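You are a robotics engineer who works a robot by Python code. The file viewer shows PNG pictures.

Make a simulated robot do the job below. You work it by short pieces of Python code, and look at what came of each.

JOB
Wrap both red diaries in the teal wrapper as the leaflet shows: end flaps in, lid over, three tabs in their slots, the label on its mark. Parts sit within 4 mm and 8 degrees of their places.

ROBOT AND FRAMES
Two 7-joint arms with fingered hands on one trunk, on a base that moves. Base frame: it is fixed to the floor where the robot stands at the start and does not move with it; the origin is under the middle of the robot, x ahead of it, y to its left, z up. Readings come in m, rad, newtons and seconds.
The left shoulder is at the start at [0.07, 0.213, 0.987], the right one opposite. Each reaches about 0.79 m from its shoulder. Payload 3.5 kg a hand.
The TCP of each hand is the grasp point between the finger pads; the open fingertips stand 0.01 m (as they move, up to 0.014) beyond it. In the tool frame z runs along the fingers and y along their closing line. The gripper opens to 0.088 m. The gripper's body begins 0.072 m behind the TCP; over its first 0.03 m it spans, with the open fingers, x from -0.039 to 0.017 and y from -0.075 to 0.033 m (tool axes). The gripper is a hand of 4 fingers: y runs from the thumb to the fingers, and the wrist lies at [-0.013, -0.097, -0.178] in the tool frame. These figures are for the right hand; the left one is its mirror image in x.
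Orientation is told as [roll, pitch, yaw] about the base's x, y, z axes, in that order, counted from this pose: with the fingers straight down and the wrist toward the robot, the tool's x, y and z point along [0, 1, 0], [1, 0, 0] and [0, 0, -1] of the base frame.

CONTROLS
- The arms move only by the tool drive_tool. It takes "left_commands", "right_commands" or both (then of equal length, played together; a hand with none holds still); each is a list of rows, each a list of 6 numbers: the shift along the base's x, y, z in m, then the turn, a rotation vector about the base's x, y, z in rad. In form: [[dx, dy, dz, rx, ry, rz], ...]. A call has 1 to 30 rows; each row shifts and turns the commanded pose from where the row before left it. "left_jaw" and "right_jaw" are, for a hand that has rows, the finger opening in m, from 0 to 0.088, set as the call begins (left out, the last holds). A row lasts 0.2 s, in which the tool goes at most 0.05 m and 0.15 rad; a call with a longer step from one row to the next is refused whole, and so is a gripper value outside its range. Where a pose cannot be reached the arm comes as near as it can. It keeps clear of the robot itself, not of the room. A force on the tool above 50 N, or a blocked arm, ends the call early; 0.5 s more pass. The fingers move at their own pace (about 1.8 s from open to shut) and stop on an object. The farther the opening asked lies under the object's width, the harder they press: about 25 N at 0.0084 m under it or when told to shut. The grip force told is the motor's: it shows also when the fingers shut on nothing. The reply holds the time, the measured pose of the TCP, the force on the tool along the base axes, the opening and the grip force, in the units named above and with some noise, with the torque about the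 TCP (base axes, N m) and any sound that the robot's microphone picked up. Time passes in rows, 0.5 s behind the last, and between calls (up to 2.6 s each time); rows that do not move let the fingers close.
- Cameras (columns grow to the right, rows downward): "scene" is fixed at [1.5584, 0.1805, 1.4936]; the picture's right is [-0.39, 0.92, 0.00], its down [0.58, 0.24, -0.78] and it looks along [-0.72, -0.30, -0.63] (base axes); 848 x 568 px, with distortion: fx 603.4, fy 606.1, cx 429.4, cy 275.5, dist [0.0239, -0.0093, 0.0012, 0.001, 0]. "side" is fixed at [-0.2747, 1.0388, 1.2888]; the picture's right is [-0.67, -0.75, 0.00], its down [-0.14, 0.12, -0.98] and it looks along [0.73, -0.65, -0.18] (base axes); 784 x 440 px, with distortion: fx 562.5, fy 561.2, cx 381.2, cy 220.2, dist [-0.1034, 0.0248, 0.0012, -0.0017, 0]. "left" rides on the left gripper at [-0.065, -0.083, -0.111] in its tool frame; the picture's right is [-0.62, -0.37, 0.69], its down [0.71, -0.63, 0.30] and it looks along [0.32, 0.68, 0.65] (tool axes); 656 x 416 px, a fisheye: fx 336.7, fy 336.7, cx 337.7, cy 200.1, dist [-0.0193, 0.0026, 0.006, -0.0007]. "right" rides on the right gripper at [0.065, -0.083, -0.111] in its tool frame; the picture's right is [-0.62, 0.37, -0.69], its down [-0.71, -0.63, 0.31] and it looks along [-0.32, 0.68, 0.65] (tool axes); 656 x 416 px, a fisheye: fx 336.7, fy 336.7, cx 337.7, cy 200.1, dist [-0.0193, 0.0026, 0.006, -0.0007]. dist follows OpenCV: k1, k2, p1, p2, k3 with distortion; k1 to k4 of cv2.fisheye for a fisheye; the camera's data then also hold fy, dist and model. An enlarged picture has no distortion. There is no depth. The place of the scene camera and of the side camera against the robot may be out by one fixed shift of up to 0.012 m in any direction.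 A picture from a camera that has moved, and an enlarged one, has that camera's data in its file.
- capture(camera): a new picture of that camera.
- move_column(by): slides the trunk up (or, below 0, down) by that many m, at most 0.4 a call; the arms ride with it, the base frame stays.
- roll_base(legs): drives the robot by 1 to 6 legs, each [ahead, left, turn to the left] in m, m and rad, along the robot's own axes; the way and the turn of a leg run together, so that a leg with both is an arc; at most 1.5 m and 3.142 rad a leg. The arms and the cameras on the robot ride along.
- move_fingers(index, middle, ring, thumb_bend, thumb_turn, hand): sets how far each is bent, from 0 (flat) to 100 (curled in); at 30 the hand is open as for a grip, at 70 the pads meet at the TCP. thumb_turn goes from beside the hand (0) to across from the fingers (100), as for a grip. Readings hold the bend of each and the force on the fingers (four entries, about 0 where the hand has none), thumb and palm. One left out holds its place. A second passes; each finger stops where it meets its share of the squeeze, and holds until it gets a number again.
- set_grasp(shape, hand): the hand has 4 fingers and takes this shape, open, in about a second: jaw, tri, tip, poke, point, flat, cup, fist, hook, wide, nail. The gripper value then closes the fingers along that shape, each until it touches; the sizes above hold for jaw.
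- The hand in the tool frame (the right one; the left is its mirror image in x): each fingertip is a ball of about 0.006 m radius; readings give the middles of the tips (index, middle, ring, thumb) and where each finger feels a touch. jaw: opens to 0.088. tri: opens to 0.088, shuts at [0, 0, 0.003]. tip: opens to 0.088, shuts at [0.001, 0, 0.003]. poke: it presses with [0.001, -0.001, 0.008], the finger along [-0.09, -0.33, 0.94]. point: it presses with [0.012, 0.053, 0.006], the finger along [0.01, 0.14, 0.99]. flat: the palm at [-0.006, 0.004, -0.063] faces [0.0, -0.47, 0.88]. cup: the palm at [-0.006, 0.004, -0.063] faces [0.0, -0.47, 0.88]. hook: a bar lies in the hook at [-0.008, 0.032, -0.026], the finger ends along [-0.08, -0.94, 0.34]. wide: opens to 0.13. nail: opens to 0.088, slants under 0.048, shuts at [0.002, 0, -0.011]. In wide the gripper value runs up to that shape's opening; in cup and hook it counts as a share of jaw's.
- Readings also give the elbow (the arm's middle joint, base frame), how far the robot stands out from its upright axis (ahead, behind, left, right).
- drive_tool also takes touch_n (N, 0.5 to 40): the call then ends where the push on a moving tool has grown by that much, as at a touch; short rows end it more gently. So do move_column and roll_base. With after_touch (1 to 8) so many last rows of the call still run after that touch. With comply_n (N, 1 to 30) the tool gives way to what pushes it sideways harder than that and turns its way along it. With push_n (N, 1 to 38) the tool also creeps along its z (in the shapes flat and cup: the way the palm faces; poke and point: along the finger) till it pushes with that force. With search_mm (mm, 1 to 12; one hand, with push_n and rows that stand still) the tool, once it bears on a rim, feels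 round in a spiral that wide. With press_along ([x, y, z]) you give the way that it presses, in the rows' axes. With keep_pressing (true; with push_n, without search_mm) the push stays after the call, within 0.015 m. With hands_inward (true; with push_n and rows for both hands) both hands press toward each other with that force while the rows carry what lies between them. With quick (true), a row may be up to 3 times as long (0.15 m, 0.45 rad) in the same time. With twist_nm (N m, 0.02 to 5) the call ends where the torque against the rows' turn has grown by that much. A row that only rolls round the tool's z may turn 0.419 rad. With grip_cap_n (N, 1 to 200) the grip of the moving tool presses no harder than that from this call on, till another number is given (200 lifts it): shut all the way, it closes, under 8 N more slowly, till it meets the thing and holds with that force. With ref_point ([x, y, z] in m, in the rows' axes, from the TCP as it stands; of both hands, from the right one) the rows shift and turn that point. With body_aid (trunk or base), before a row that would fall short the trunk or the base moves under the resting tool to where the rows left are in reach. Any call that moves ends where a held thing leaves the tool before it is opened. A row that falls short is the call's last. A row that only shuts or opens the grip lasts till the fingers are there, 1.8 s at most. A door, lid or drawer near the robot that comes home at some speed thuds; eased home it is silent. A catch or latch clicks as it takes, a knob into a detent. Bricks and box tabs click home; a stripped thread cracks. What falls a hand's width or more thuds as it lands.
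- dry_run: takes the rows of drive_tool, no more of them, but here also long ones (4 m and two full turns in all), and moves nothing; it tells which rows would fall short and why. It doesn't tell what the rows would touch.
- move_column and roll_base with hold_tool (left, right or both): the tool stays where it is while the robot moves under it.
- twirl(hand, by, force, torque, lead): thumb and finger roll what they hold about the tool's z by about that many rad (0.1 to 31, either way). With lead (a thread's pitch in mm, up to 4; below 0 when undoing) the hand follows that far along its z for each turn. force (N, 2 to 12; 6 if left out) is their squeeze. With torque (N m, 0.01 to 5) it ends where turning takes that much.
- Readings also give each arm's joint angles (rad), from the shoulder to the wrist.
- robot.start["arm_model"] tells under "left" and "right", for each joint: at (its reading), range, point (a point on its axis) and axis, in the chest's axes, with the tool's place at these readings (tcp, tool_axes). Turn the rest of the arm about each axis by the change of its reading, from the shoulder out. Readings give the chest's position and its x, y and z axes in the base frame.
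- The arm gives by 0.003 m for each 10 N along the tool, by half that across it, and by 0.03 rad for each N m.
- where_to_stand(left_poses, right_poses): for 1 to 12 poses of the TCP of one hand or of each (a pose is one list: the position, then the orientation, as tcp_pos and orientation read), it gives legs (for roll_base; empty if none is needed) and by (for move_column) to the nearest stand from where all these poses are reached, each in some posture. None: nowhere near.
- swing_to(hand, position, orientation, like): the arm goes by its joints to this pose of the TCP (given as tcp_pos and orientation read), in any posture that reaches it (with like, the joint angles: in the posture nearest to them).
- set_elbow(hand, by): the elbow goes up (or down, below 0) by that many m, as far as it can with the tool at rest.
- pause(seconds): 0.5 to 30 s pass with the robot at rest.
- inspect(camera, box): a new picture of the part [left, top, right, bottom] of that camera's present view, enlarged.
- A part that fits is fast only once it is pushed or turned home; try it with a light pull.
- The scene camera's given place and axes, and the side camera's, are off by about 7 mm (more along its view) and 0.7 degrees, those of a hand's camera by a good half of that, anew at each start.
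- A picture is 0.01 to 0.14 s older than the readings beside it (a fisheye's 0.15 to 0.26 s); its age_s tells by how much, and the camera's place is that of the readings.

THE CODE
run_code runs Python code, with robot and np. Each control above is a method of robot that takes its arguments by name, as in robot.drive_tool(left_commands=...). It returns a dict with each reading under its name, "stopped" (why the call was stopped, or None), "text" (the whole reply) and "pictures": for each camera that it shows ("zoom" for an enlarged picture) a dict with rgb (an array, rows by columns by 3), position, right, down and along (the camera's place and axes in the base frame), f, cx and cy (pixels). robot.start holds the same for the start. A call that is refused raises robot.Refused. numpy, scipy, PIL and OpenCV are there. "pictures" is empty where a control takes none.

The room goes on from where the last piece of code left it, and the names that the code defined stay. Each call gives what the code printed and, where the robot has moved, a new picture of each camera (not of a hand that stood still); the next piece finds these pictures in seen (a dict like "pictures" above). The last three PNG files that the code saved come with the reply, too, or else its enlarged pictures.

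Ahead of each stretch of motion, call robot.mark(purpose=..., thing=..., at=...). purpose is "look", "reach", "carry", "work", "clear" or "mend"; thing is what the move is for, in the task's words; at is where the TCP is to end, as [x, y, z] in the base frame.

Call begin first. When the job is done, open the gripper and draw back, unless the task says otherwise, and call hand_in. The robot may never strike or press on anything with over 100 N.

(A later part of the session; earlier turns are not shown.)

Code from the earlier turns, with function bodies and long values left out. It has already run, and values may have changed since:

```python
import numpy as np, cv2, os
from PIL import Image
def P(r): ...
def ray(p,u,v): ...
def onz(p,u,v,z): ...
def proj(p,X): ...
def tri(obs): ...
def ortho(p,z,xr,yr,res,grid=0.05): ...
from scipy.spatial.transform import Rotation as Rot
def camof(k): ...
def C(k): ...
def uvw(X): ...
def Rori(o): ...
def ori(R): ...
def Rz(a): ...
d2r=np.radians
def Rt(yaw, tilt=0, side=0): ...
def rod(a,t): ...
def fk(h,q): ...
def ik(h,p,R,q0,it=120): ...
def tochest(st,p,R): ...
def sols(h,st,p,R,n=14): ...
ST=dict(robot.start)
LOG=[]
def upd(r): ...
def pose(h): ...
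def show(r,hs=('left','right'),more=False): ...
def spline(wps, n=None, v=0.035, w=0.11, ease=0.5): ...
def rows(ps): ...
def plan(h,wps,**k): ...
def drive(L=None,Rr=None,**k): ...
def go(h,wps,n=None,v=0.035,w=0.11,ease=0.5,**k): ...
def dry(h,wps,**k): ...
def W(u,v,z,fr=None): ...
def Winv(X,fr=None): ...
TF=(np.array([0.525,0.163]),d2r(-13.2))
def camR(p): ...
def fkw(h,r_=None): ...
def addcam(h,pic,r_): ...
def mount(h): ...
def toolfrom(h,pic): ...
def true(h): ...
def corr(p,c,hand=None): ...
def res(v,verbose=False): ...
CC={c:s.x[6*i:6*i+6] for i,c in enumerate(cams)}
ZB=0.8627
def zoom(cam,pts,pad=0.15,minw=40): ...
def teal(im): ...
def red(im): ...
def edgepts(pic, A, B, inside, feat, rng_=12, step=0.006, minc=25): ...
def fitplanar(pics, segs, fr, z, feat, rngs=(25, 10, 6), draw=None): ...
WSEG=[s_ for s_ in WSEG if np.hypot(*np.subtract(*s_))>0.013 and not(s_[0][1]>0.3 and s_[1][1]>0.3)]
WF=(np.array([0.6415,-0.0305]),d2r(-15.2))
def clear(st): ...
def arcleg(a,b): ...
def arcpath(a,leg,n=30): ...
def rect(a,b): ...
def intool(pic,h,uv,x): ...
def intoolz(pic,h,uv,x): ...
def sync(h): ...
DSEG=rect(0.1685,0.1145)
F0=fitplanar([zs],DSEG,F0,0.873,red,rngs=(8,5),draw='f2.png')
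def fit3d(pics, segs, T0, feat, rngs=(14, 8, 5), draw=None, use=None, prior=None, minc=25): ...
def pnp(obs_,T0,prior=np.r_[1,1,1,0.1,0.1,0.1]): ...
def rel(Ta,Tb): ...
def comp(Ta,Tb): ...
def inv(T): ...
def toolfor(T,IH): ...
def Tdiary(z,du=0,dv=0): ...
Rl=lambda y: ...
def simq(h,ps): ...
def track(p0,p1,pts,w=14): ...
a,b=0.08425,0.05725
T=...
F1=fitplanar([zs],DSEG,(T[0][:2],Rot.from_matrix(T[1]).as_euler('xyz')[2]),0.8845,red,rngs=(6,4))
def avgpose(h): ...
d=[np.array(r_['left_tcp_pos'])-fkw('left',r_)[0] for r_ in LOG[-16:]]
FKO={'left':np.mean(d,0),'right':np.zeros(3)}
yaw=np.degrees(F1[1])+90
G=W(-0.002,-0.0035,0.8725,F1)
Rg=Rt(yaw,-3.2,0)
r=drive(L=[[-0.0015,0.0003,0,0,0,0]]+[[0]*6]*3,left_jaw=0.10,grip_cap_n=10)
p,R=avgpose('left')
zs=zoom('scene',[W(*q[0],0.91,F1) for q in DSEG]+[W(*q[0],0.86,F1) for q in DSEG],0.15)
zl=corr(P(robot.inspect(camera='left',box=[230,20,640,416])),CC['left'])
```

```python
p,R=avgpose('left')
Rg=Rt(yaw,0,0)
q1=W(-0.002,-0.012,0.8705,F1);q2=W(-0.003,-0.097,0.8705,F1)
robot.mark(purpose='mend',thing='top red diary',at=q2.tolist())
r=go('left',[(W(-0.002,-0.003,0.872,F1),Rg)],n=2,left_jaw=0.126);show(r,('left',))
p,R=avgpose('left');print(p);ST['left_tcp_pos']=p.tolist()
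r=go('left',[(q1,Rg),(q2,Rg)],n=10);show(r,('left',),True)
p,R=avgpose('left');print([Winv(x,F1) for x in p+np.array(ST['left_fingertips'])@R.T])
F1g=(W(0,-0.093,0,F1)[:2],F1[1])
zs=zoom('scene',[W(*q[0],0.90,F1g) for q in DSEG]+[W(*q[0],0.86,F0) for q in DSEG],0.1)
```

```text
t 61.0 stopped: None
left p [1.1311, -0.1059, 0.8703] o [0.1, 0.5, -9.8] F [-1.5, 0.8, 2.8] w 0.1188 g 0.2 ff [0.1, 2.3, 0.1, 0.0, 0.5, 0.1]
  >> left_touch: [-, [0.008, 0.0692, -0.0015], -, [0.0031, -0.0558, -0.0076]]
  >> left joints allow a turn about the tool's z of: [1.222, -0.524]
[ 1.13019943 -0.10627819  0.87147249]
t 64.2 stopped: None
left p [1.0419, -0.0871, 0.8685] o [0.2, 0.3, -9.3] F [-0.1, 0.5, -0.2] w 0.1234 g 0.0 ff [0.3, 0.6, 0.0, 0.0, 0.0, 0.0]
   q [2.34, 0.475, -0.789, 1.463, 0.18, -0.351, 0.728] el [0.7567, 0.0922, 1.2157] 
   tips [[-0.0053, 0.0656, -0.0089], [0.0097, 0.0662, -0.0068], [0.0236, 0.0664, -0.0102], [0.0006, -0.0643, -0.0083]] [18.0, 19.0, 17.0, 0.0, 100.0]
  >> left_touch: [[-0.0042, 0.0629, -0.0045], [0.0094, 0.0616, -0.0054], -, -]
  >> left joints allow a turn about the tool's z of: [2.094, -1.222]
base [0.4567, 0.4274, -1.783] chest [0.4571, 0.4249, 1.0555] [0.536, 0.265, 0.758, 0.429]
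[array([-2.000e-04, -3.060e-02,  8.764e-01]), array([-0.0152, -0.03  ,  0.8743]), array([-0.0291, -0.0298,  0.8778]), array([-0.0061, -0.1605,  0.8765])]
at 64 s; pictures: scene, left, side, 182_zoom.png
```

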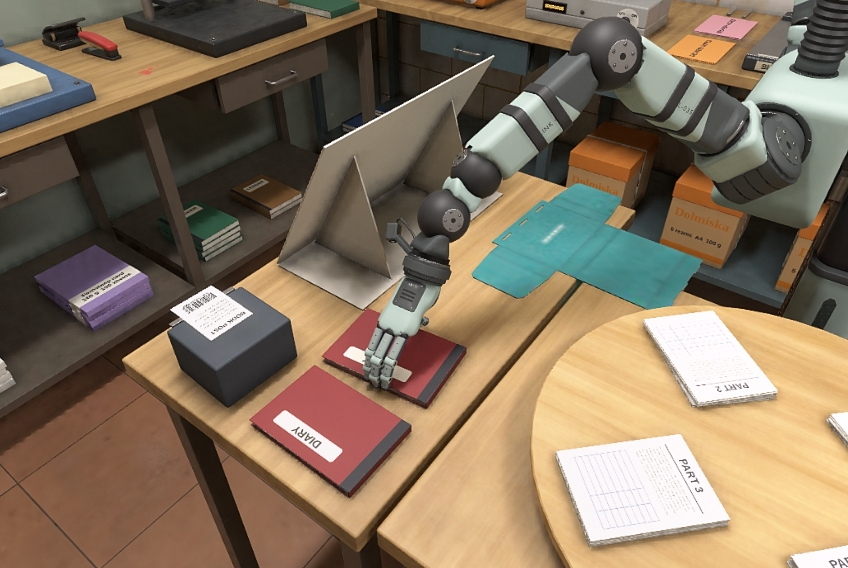

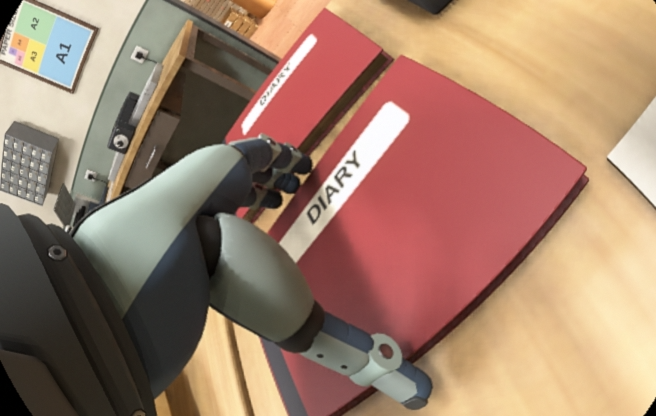

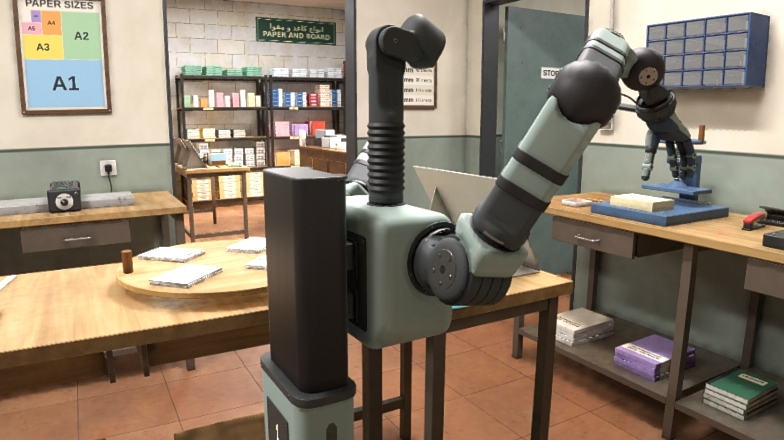

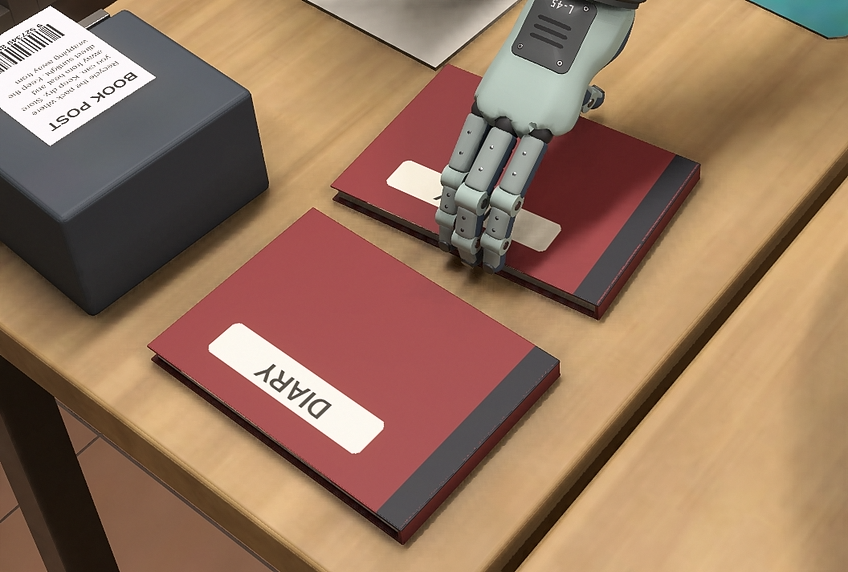

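```python
ZD=0.8727
F1=fitplanar([zs],DSEG,F1g,ZD,red,rngs=(16,8,4))
F0=fitplanar([zs],DSEG,F0,ZD,red,rngs=(8,4))
p,R=avgpose('left');print(Winv(p,F1));ST['left_tcp_pos']=p.tolist()
yaw=np.degrees(F1[1])+90
r=go('left',[(W(-0.002,0,0.8642,F1),Rt(yaw,0.3,-1))],n=3);show(r,('left',))
r=drive(L=[[0]*6]*3,left_jaw=0.10,grip_cap_n=12);show(r,('left',),True)
p,R=avgpose('left');print([Winv(x,F1) for x in p+np.array(ST['left_fingertips'])@R.T])
```

```text
fit [ 1.0428 -0.0924] -96.61 n 51 med 0.08 per edge {0: (13, 0.1), 1: (19, 0.0), 2: (19, 0.1)}
fit [ 1.1828 -0.1145] -103.67 n 75 med 0.11 per edge {0: (28, 0.1), 1: (19, -0.0), 2: (28, 0.1)}
[-0.0055 -0.002   0.8678]
t 65.0 stopped: None
left p [1.0431, -0.091, 0.863] o [-0.7, -0.3, -6.8] F [-0.5, 0.2, 0.8] w 0.123 g 0.1 ff [0.1, 0.0, 0.0, 0.0, 0.4, 0.0]
  >> left_touch: [-, -, -, [-0.0005, -0.0545, -0.0078]]
  >> left joints allow a turn about the tool's z of: [1.92, -1.222]
t 66.6 stopped: None
left p [1.0437, -0.0912, 0.8652] o [-0.9, -0.3, -6.8] F [-0.8, 0.9, 2.1] w 0.1114 g 11.9 ff [5.9, 3.6, 4.1, 0.1, 13.6, 0.0]
   q [2.321, 0.48, -0.768, 1.442, 0.206, -0.358, 0.775] el [0.7573, 0.0858, 1.2116] 
   tips [[-0.0052, 0.0611, -0.0049], [0.01, 0.0599, -0.0027], [0.0228, 0.0602, -0.0048], [-0.0019, -0.0627, -0.0061]] [22.0, 23.0, 22.0, 0.0, 100.0]
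  >> left_mean force: [0.01, 0.29, 1.36]
  >> left_touch: [[-0.0051, 0.0557, -0.0066], [0.0103, 0.0566, -0.0027], [0.0234, 0.0558, -0.0064], [-0.0003, -0.0577, -0.0067]]
  >> right_mean force: [-0.13, -0.24, -0.01]
  >> left joints allow a turn about the tool's z of: [1.92, -1.222]
base [0.4567, 0.4274, -1.783] chest [0.4567, 0.4252, 1.0555] [0.536, 0.265, 0.755, 0.43]
[array([0.0041, 0.0611, 0.8708]), array([-0.011 ,  0.0599,  0.8684]), array([-0.0239,  0.0603,  0.8703]), array([ 4.000e-04, -6.270e-02,  8.713e-01])]
at 67 s; pictures: scene, left, side
```

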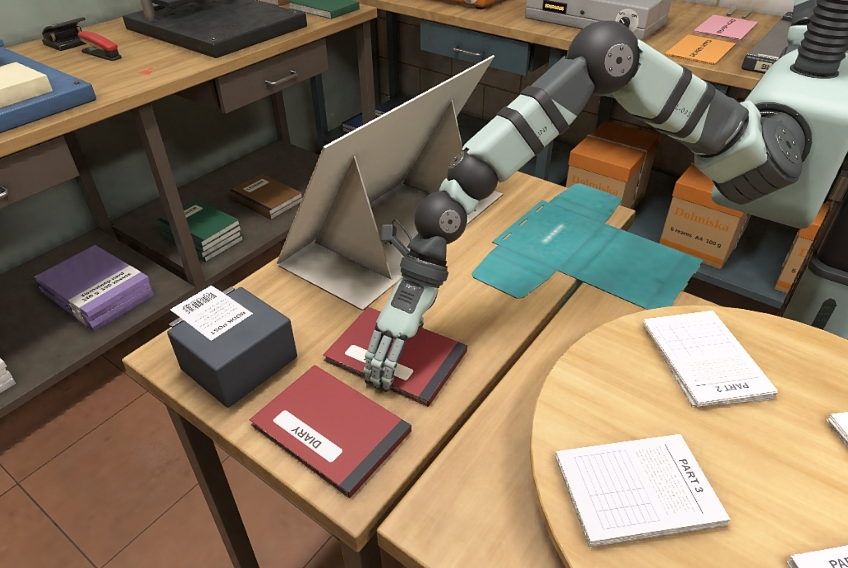

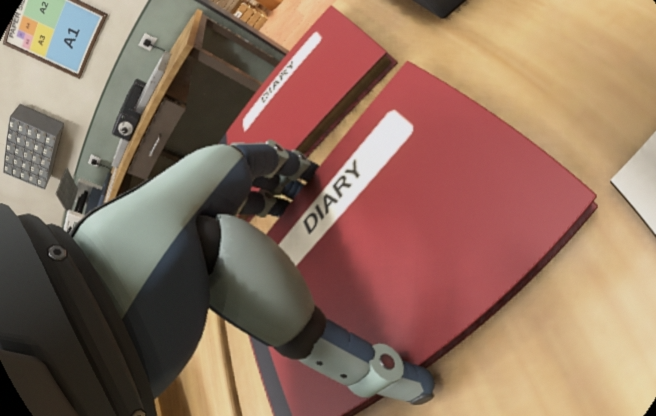

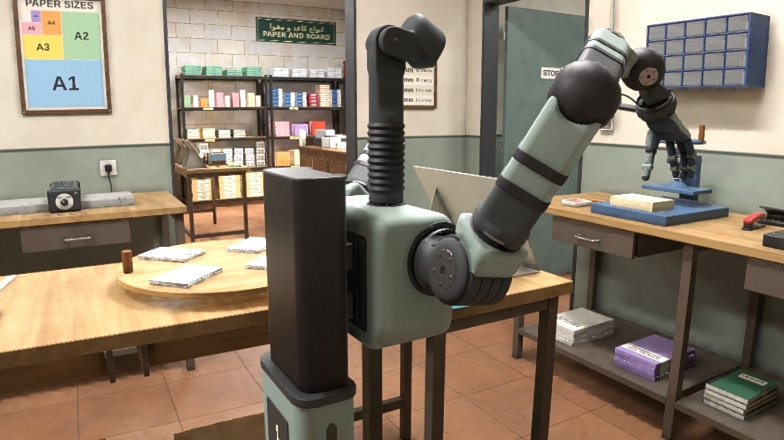

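```python
p,R=avgpose('left')
ax=R[:,0]*(-1)   # turn about this axis raises the fingers' side
rv=Rot.from_matrix(Rt(yaw,2.0,-1)@Rt(yaw,0.3,-1).T).as_rotvec()
r=drive(L=[[0,0,0,*(rv/3)]]*3+[[0]*6]*4,push_n=26);show(r,('left',),True);print(ST['left_wrist_torque'])
p,R=avgpose('left');print([Winv(x,F1) for x in p+np.array(ST['left_fingertips'])@R.T])
```

```text
t 68.2 stopped: None
left p [1.0419, -0.0925, 0.8619] o [-1.5, -1.7, -6.6] F [0.7, 3.1, 25.4] w 0.1125 g 12.8 ff [6.1, 4.3, 3.1, 0.1, 20.5, 0.0]
   q [2.299, 0.485, -0.752, 1.438, 0.218, -0.33, 0.794] el [0.7556, 0.0838, 1.2074] 
   tips [[-0.0048, 0.0618, -0.0062], [0.01, 0.0599, -0.0027], [0.024, 0.062, -0.006], [-0.0004, -0.0633, -0.0064]] [21.0, 22.0, 21.0, 0.0, 100.0]
  >> left_mean force: [0.81, 2.33, 23.39]
  >> left_touch: [[-0.0048, 0.0581, -0.007], [0.0091, 0.0578, -0.0027], [0.0246, 0.0584, -0.0089], [-0.0001, -0.057, -0.0111]]
  >> right_mean force: [-0.05, -0.23, -0.06]
  >> left joints allow a turn about the tool's z of: [1.92, -1.222]
base [0.4567, 0.4274, -1.783] chest [0.4519, 0.4267, 1.0555] [0.535, 0.265, 0.754, 0.434]
[0.11, 0.75, -0.08]
[array([0.0054, 0.06  , 0.8705]), array([-0.0093,  0.0582,  0.8666]), array([-0.0234,  0.0602,  0.8695]), array([ 0.0009, -0.0651,  0.8671])]
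at 68 s; pictures: scene, right, side
```

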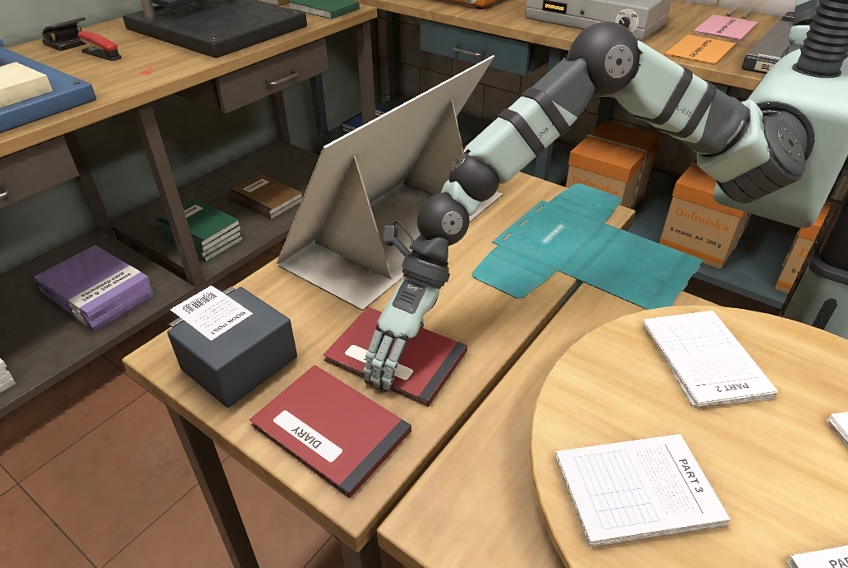

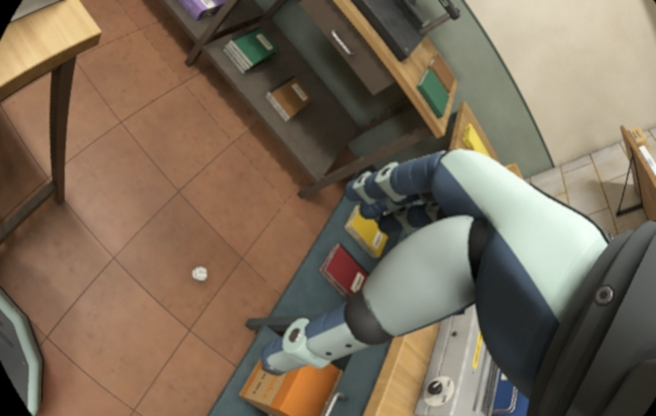

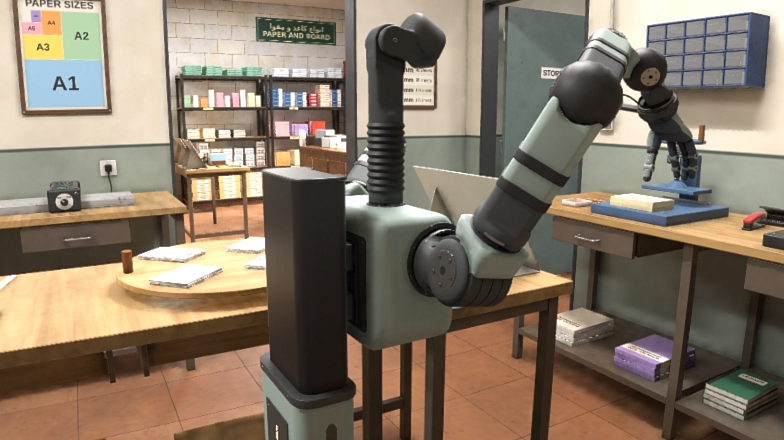

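```python
robot.mark(purpose='carry',thing='top red diary',at=W(0,0.072,0.864).tolist())
r=drive(L=[[0,0,0.003,0,0,0]]*6+[[0]*6]*2);show(r,('left',),True)
p,R=avgpose('left');print([Winv(x,F1) for x in p+np.array(ST['left_fingertips'])@R.T])
zs=zoom('scene',[W(*q[0],0.90,F1) for q in DSEG]+[W(*q[0],0.86,F1) for q in DSEG],0.15)
zl=corr(P(robot.inspect(camera='left',box=[230,20,640,416])),CC['left'])
```

```text
t 70.5 stopped: None
left p [1.0438, -0.0922, 0.8648] o [-1.2, -1.7, -6.7] F [-1.0, -0.3, 0.1] w 0.1109 g 12.1 ff [5.2, 4.0, 2.0, 0.0, 12.5, 0.0]
   q [2.316, 0.471, -0.764, 1.454, 0.222, -0.33, 0.785] el [0.7558, 0.0854, 1.2127] 
   tips [[-0.0059, 0.0606, -0.0048], [0.01, 0.0599, -0.0027], [0.0226, 0.061, -0.0061], [-0.0011, -0.0628, -0.0065]] [22.0, 23.0, 21.0, 0.0, 100.0]
  >> left_mean force: [-0.93, 0.39, 1.21]
  >> left_touch: [[-0.0047, 0.0569, -0.0072], [0.0106, 0.0565, -0.0028], [0.0225, 0.0567, -0.0069], [-0.0015, -0.0575, -0.0077]]
  >> right_mean force: [0.02, 0.16, -0.05]
  >> left joints allow a turn about the tool's z of: [1.92, -1.222]
base [0.4567, 0.4274, -1.783] chest [0.4558, 0.4245, 1.0549] [0.536, 0.265, 0.756, 0.43]
[array([0.0059, 0.061 , 0.872 ]), array([-0.01  ,  0.0604,  0.8695]), array([-0.0226,  0.0614,  0.8727]), array([ 0.0009, -0.0624,  0.8698])]
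at 71 s; pictures: scene, right, left, side, 196_zoom.png, 197_zoom.png
```

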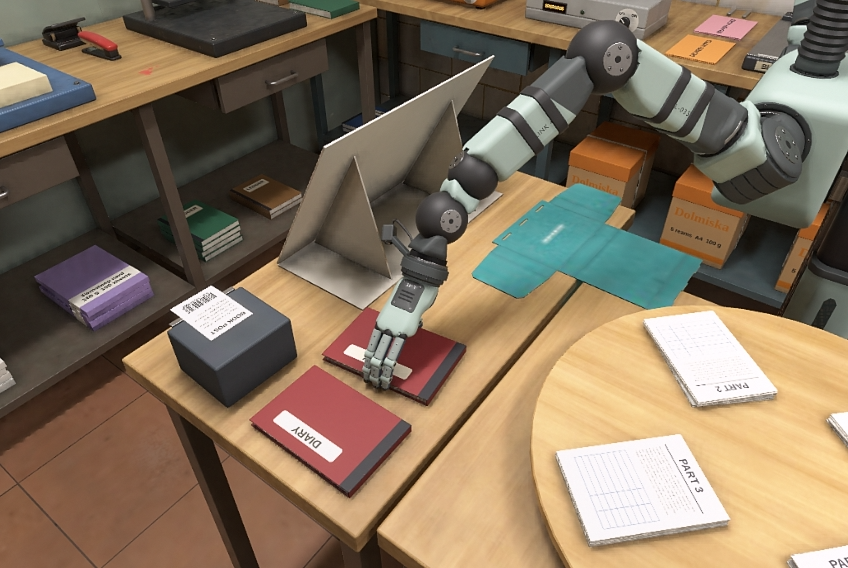

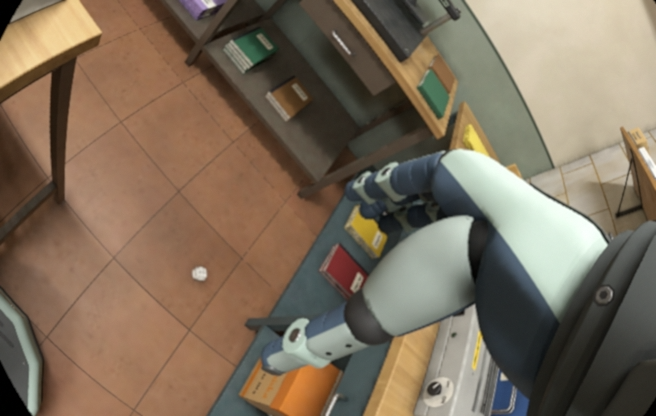

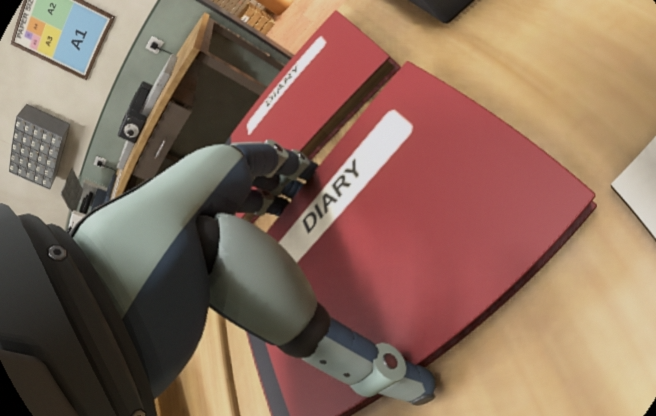

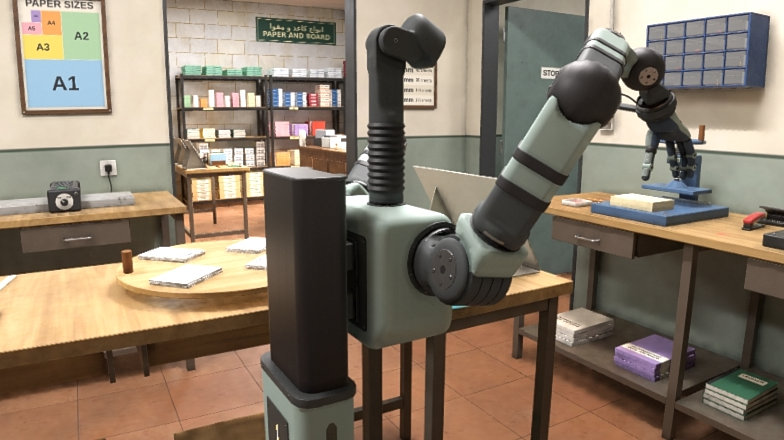

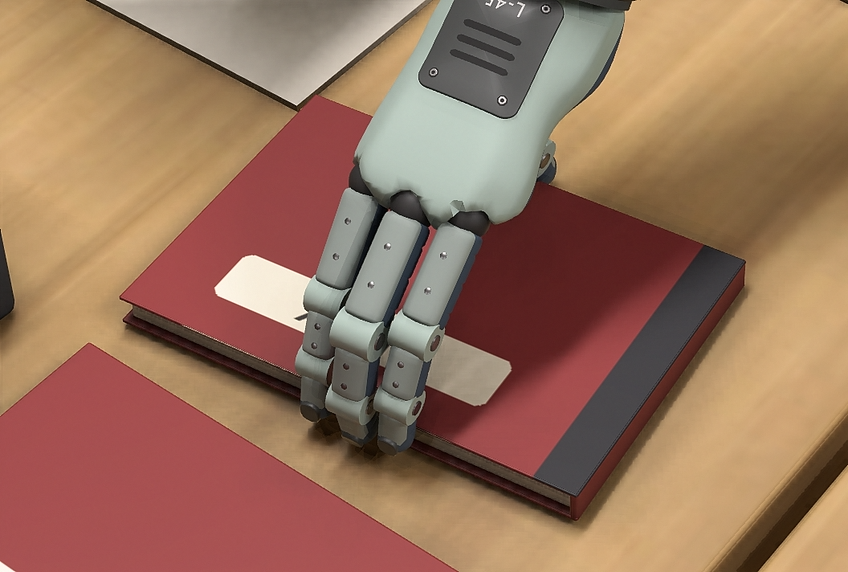

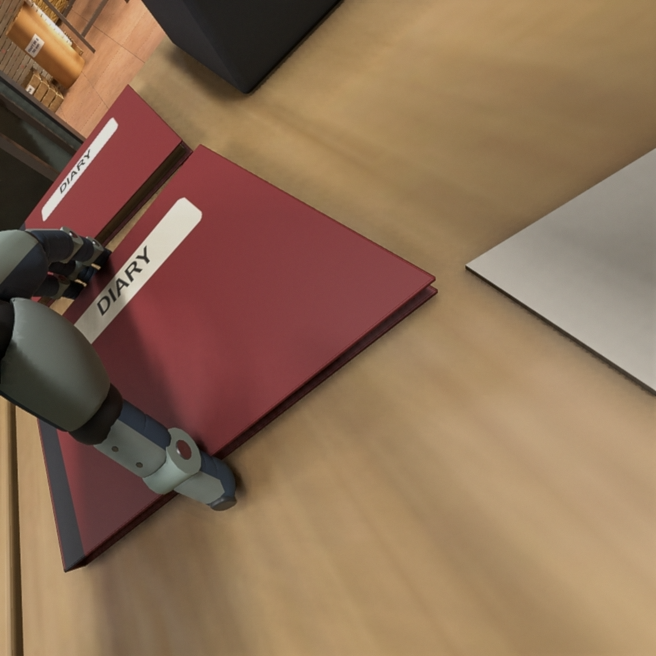

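```python
zl0=zl
r=drive(L=[[0,0,0.002,0,0,0]]+[[0,0,0.003,0,0,0]]*2+[[0]*6]*3);show(r,('left',),True)
p,R=avgpose('left');print([Winv(x,F1) for x in p+np.array(ST['left_fingertips'])@R.T])
zs=zoom('scene',[W(*q[0],0.90,F1) for q in DSEG]+[W(*q[0],0.86,F1) for q in DSEG],0.15)
zl=corr(P(robot.inspect(camera='left',box=[230,20,640,416])),CC['left'])
```

```text
t 72.5 stopped: None
left p [1.0434, -0.091, 0.8722] o [-1.1, -1.8, -6.6] F [0.2, -0.4, -2.4] w 0.1117 g 11.8 ff [5.9, 4.7, 2.3, 0.0, 11.8, 0.0]
   q [2.335, 0.457, -0.773, 1.47, 0.225, -0.333, 0.782] el [0.7526, 0.0864, 1.2178] 
   tips [[-0.0059, 0.0606, -0.0048], [0.01, 0.0599, -0.0027], [0.0226, 0.061, -0.0061], [0.0001, -0.0624, -0.0063]] [22.0, 23.0, 21.0, 0.0, 100.0]
  >> left_mean force: [-0.22, 0.09, -1.69]
  >> left_touch: [[-0.0044, 0.0569, -0.0062], [0.0103, 0.0572, -0.0033], [0.0226, 0.0577, -0.0067], [0.0, -0.0579, -0.008]]
  >> right_mean force: [0.12, 0.11, -0.12]
  >> left joints allow a turn about the tool's z of: [1.92, -1.222]
base [0.4567, 0.4274, -1.783] chest [0.4563, 0.4241, 1.0549] [0.537, 0.265, 0.755, 0.429]
[array([0.0048, 0.06  , 0.8789]), array([-0.0111,  0.0594,  0.8765]), array([-0.0237,  0.0604,  0.8797]), array([-0.0013, -0.063 ,  0.8761])]
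at 72 s; pictures: scene, left, side, 202_zoom.png, 203_zoom.png
```

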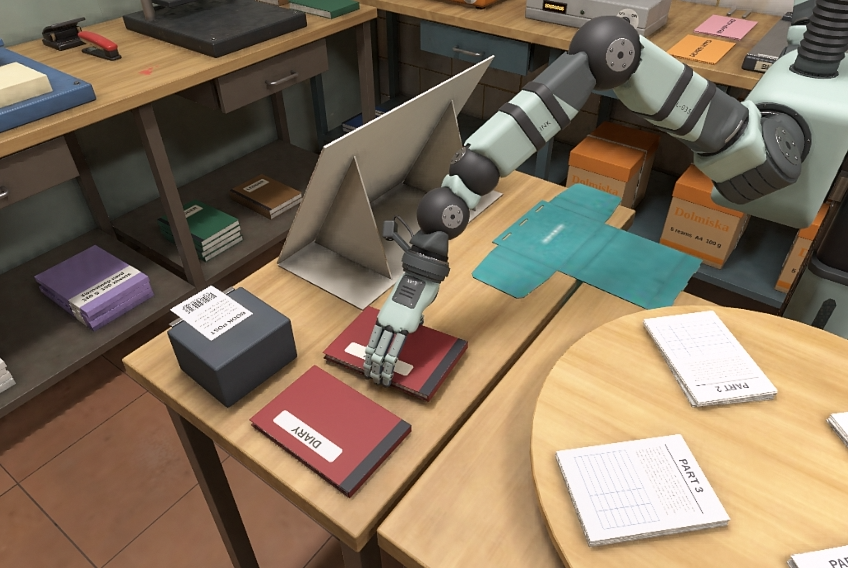

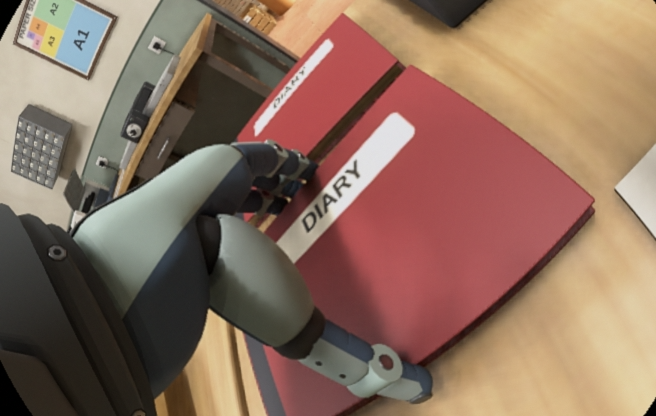

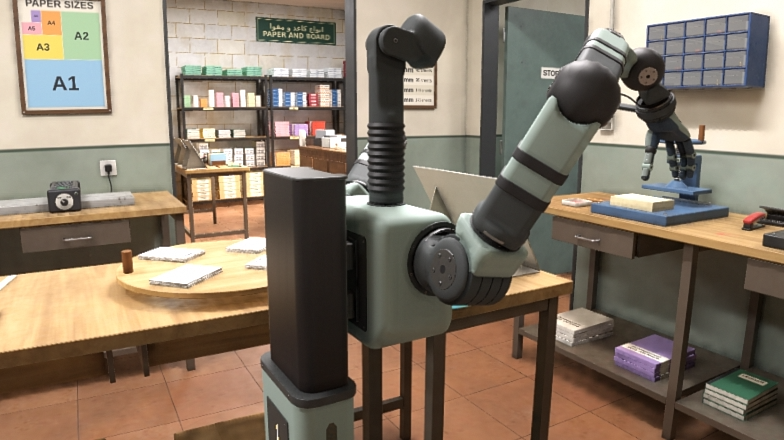

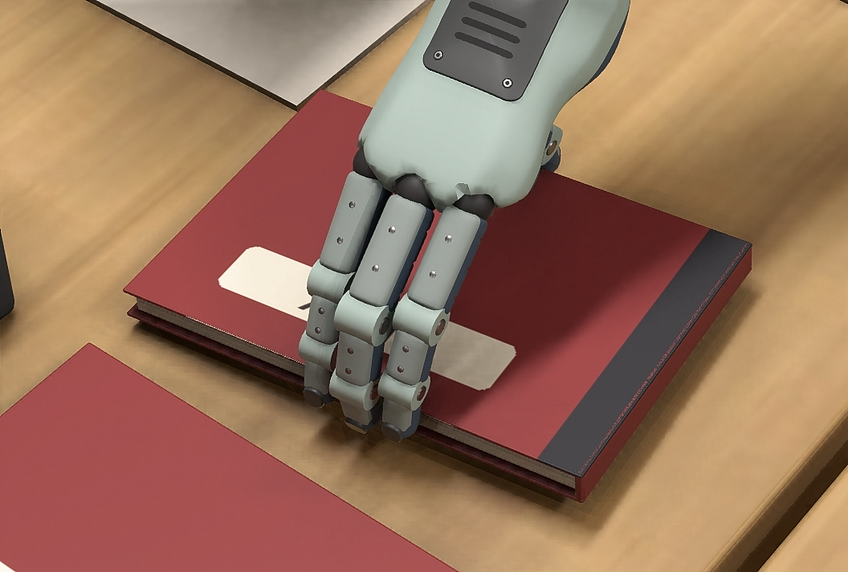

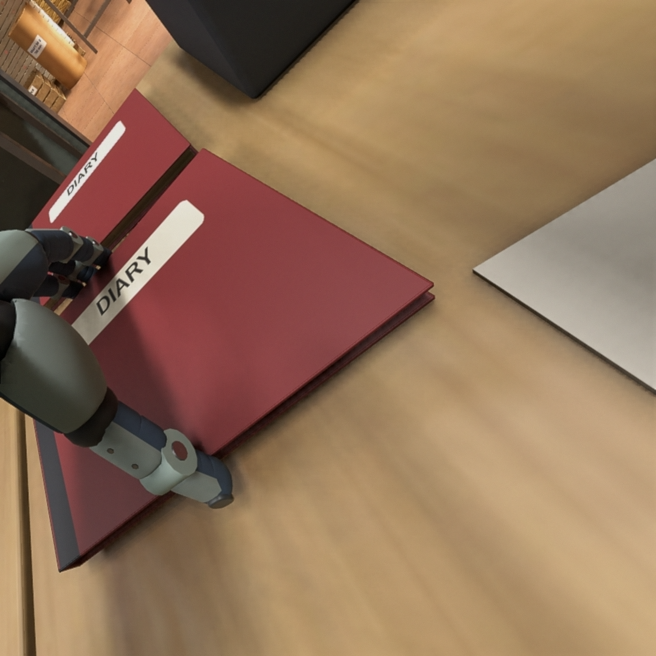

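```python
a,b=0.08425,0.05725
oS=[(zs,(a,-b,0),(321,90)),(zs,(a,b,0),(123,291)),(zs,(-a,b,0),(581,476)),(zs,(-a,-b,0),(751,244))]
oL=[(zl,(a,-b,0),(434,285)),(zl,(a,b,0),(202,149)),(zl,(-a,-b,0),(58,571))]
T0=(np.r_[F1[0],0.879],Rz(F1[1]))
Ts=pnp(oS,T0);Tl=pnp(oL,Ts);Tb=pnp(oS+oL,Ts)
p,R=avgpose('left');ST['left_tcp_pos']=p.tolist()
for T in(Ts,Tl,Tb):print(rel((p,R),T)[0].round(4),((p+np.array(ST['left_fingertips'])@R.T-T[0])@T[1]).round(4).tolist())
IH=rel((p,R),Tb);zlA=zl
def Dp(a_,b_,z,ang):return toolfor((W(a_,b_,z,TF),Rz(d2r(ang))),IH)
print(Winv(Tb[0],TF))
hov=toolfor(Tdiary(ZB+0.0115+0.010),IH);print(hov[0],np.degrees(ori(hov[1])))
wp=[Dp(0.545,-0.112,0.886,-95),Dp(0.49,-0.085,0.888,-82),Dp(0.38,-0.075,0.888,-56),Dp(0.23,-0.083,0.886,-25),hov]
print(len(plan('left',wp,v=0.03,w=0.10)))
rr=robot.dry_run(left_commands=plan('left',wp,v=0.03,w=0.10));print(rr['text'])
if rr['text'].startswith('every'):
    r=go('left',wp,v=0.03,w=0.10);show(r,('left',),True)
```

```text
pnp [ 1.0399 -0.0912  0.8795] [  1.81   1.94 -95.87] [-0.2  0.6  0.2 -0.6 -0.1  0.5  0.1 -0.5]
pnp [ 1.0412 -0.0935  0.8785] [  1.45   2.23 -96.07] [-0.6  0.   0.9 -0.7  0.2  0.5]
pnp [ 1.0401 -0.092   0.8793] [  1.7    1.73 -95.86] [-2.7  0.1 -2.4 -0.6 -2.9  1.8 -2.5  0.3 -1.4  3.7 -2.2  0.3 -0.4  6.3]
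[-0.0003 -0.0024 -0.0077] [[0.0065, 0.0629, -0.0024], [-0.0093, 0.0624, -0.0054], [-0.0221, 0.0637, -0.0026], [-0.0011, -0.06, -0.0016]]
[-0.0024 -0.0008 -0.0066] [[0.0041, 0.0614, -0.001], [-0.0117, 0.0609, -0.004], [-0.0245, 0.0621, -0.0014], [-0.003, -0.0615, -0.001]]
[-0.0011 -0.002  -0.0074] [[0.0057, 0.0626, -0.0021], [-0.0101, 0.0621, -0.005], [-0.0228, 0.0633, -0.0022], [-0.0019, -0.0603, -0.0015]]
[ 0.5598 -0.1307  0.8793]
[0.66038179 0.04166264 0.87672553] [-2.87827919 -0.28281085 74.10691943]
19
every row is in reach
left fingertips at the last pose, as now bent (base frame): [[0.682, 0.099, 0.884], [0.668, 0.103, 0.881], [0.655, 0.106, 0.883], [0.644, -0.019, 0.883]]
t 77.4 stopped: None
left p [0.6612, 0.0396, 0.8786] o [-2.9, -0.7, 74.1] F [-1.0, -0.5, -1.1] w 0.1116 g 12.6 ff [5.0, 4.0, 2.0, 0.1, 9.8, 0.0]
   q [2.545, 0.187, 0.145, 2.002, 0.675, -1.154, 2.649] el [0.6575, 0.1179, 1.2814] 
   tips [[-0.0059, 0.0606, -0.0048], [0.0087, 0.0609, -0.0028], [0.0229, 0.0608, -0.0072], [-0.0014, -0.0631, -0.0061]] [22.0, 23.0, 21.0, 0.0, 100.0]
  >> left_touch: [[-0.0048, 0.0562, -0.0065], [0.009, 0.0566, -0.0032], [0.0228, 0.0573, -0.007], [-0.0002, -0.0581, -0.0074]]
  >> left joints allow a turn about the tool's z of: [1.571, -0.524]
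base [0.4567, 0.4274, -1.783] chest [0.4566, 0.4244, 1.0554] [0.537, 0.265, 0.352, 0.431]
at 77 s; pictures: scene, left, side
```

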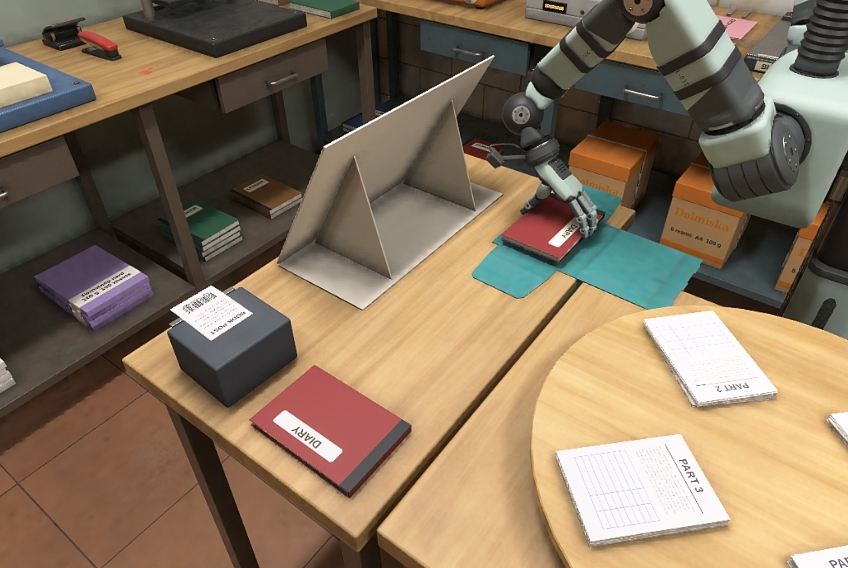

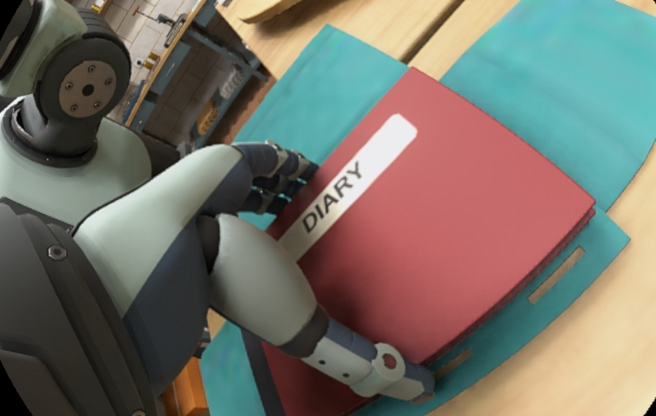

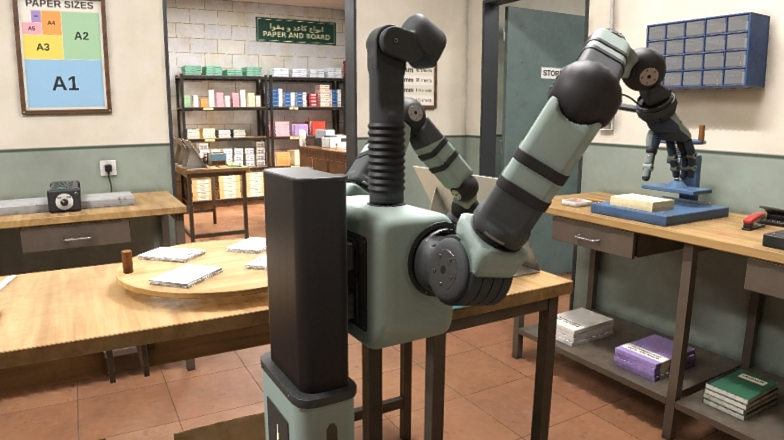

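```python
p,R=avgpose('left');Tp=comp((p,R),IH)
zs=zoom('scene',[W(u,v,z) for u in(-0.12,0.19) for v in(0,0.16) for z in(0.86,0.89)],0.05)
zl=corr(P(robot.inspect(camera='left',box=[230,20,640,416])),CC['left'])
WFs=fitplanar([zs],WSEG,WF,ZB,teal,rngs=(8,4))
WFl=fitplanar([zl],WSEG,WF,ZB,teal,rngs=(12,6,4),draw='f2.png')
cs=[(a,-b,0),(a,b,0),(-a,b,0),(-a,-b,0)]
print(proj(zs,[Tp[0]+Tp[1]@np.array(c) for c in cs]).round(0),proj(zl,[Tp[0]+Tp[1]@np.array(c) for c in cs]).round(0))
Image.fromarray(zs['rgb']).save('f1.png')
```

```text
fit [ 0.6413 -0.0306] -15.13 n 113 med 0.23 per edge {0: (2, 0.3), 1: (4, 0.6), 2: (11, 0.3), 3: (13, 0.4), 4: (11, 0.1), 5: (4, 0.2), 6: (27, -0.1), 7: (12, 0.0), 8: (4, 0.2), 9: (10, 0.2), 10: (13, 0.1), 14: (2, 0.3)}
fit [ 0.6432 -0.0319] -15.25 n 99 med 0.1 per edge {0: (2, -0.8), 1: (4, 0.3), 2: (5, 0.1), 4: (11, 0.5), 5: (4, 1.0), 6: (27, 0.0), 7: (1, 0.7), 9: (3, 1.8), 11: (9, 0.1), 12: (4, -0.0), 14: (29, 0.1)}
[[245. 234.]
 [490. 336.]
 [680. 151.]
 [447.  67.]] [[432. 286.]
 [200. 148.]
 [ 22. 359.]
 [ 58. 575.]]
at 77 s; pictures: f2.png, f1.png
```

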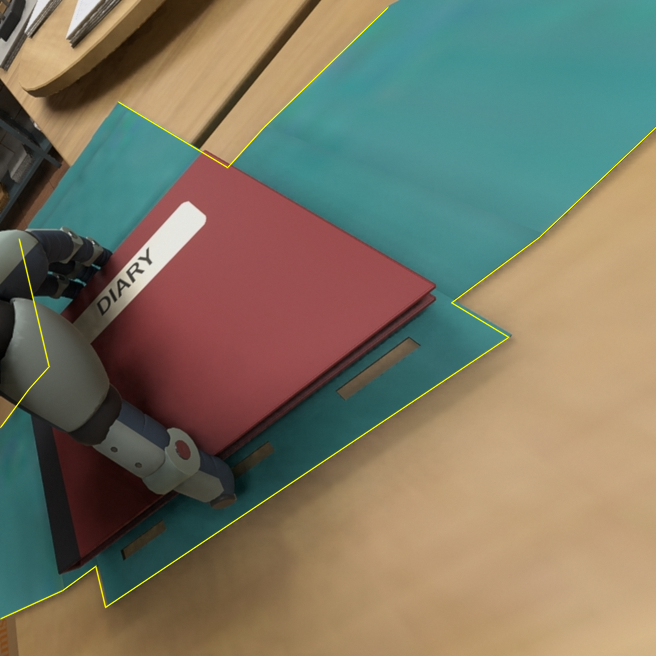

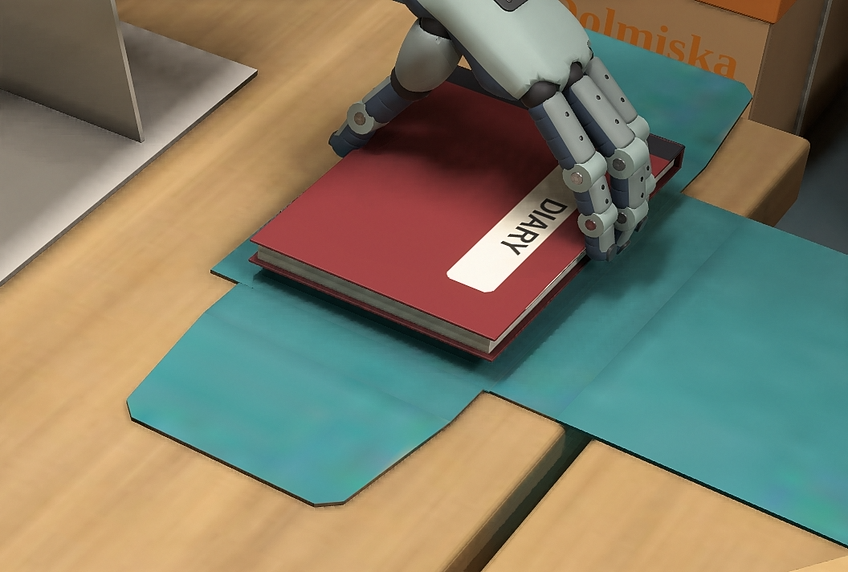

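```python
oS=[(zs,(a,-b,0),(249,239)),(zs,(a,b,0),(495,341)),(zs,(-a,b,0),(685,146))]
oL=[(zl,(a,-b,0),(435,286)),(zl,(a,b,0),(204,150)),(zl,(-a,-b,0),(58,572))]
Tl=pnp(oL,Tp);print('left: rel wrapper',Winv(Tl[0],WFl),np.degrees(Rot.from_matrix(Tl[1]).as_euler('xyz')[2]-WFl[1]))
# shift the left camera by its own offset on the wrapper, then fit with both
zl2=dict(zl);zl2['position']=zl['position']+(W(0,0.07,0,WFs)-W(0,0.07,0,WFl))
oL=[(zl2,X,uv) for _,X,uv in oL]
Tb=pnp(oS+oL,Tp);print('both',Winv(Tb[0],WFs),np.degrees(Rot.from_matrix(Tb[1]).as_euler('xyz')[2]-WFs[1]))
Ts=pnp(oS,Tb);print('scene',Winv(Ts[0],WFs))
print(p,((p+np.array(ST['left_fingertips'])@R.T-Tb[0])@Tb[1]).round(4).tolist())
```

```text
pnp [0.6623 0.038  0.8848] [ -0.19   0.71 -15.4 ] [-0.3  0.   0.4 -0.3  0.1  0.2]
left: rel wrapper [0.     0.0725 0.8848] -0.145451415245614
pnp [0.6604 0.0395 0.8853] [  0.68   1.42 -15.17] [-0.5  1.  -1.2 -0.3 -0.3  0.9 -0.9 -0.1 -0.6 -0.9 -0.7  0.8]
both [2.000e-04 7.260e-02 8.853e-01] -0.03835818315496044
pnp [0.6613 0.0398 0.8865] [  0.27   1.53 -15.  ] [ 0.  0. -0. -0. -0.  0.]
scene [0.001  0.0731 0.8865]
[0.6611123  0.04015079 0.87840938] [[0.007, 0.0613, -0.0017], [-0.0074, 0.0617, -0.0048], [-0.0219, 0.0618, -0.0015], [0.0009, -0.0624, -0.0007]]
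at 77 s; pictures: none, as the robot has not moved
```

```python
r=drive(L=[[0,0,-0.003,0,0,0]]*3+[[0,0,-0.0015,0,0,0]]*4,touch_n=2.5);show(r,('left',))
p,R=avgpose('left');print(p)
robot.mark(purpose='clear',thing='top red diary',at=(p+[0,0,0.03]).tolist())
r=drive(L=[[0]*6]*2,left_jaw=0.13);show(r,('left',),True)
zs=zoom('scene',[W(u,v,z) for u in(-0.12,0.19) for v in(0,0.16) for z in(0.86,0.89)],0.05)
WFs=fitplanar([zs],WSEG,WF,ZB,teal,rngs=(8,4))
FD=fitplanar([zs],DSEG,(W(0,0.0725,0)[:2],WF[1]),0.8742,red,rngs=(6,4),draw='f1.png');print(Winv(np.r_[FD[0],0],WFs))
```

```text
t 79.2 stopped: stopped in row 7 (left hand): the force on the tool changed by as much as was asked; the commanded pose now lies on the row's line, as far along as the tool got
left p [0.6617, 0.0409, 0.8665] o [-3.0, -0.5, 74.1] F [0.2, 0.0, -0.1] w 0.1116 g 11.8 ff [4.4, 4.7, 2.1, 0.1, 10.6, 0.1]
  >> left_touch: [[-0.0046, 0.0566, -0.0058], [0.0089, 0.0566, -0.0034], [0.0232, 0.0566, -0.0061], [-0.0003, -0.0582, -0.0065]]
  >> left joints allow a turn about the tool's z of: [1.571, -0.524]
  >> stopped in row 7 (left hand): the force on the tool changed by as much as was asked; the commanded pose now lies on the row's line, as far along as the tool got
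[0.66188778 0.04104728 0.86739555]
t 80.8 stopped: None
left p [0.6618, 0.041, 0.8671] o [-3.0, -0.7, 74.1] F [-0.5, 0.4, 0.1] w 0.1295 g 0.0 ff [0.1, 0.1, 0.0, 0.0, 0.0, 0.0]
   q [2.515, 0.199, 0.148, 2.004, 0.668, -1.121, 2.663] el [0.6608, 0.1145, 1.2755] 
   tips [[-0.0051, 0.0702, -0.0121], [0.01, 0.071, -0.0115], [0.0233, 0.0713, -0.014], [0.0008, -0.0717, -0.0128]] [13.0, 15.0, 12.0, 0.0, 100.0]
  >> left_mean force: [-0.06, -0.15, -0.13]
  >> right_mean force: [0.12, 0.15, -0.32]
  >> left joints allow a turn about the tool's z of: [1.571, -0.524]
base [0.4567, 0.4274, -1.783] chest [0.4565, 0.4245, 1.0554] [0.537, 0.265, 0.353, 0.431]
fit [ 0.6414 -0.0296] -14.93 n 128 med 0.22 per edge {0: (2, 0.3), 1: (4, 0.5), 2: (11, 0.2), 3: (13, 0.4), 4: (11, 0.2), 5: (4, 0.3), 6: (26, -0.1), 7: (11, 0.1), 8: (4, 0.4), 9: (10, 0.3), 10: (13, 0.1), 14: (19, 0.2)}
fit [0.6609 0.0405] -14.84 n 50 med 0.19 per edge {0: (15, 0.2), 1: (19, -0.0), 2: (16, 0.2)}
[0.0007 0.0727 0.    ]
at 81 s; pictures: scene, left, side, f1.png
```

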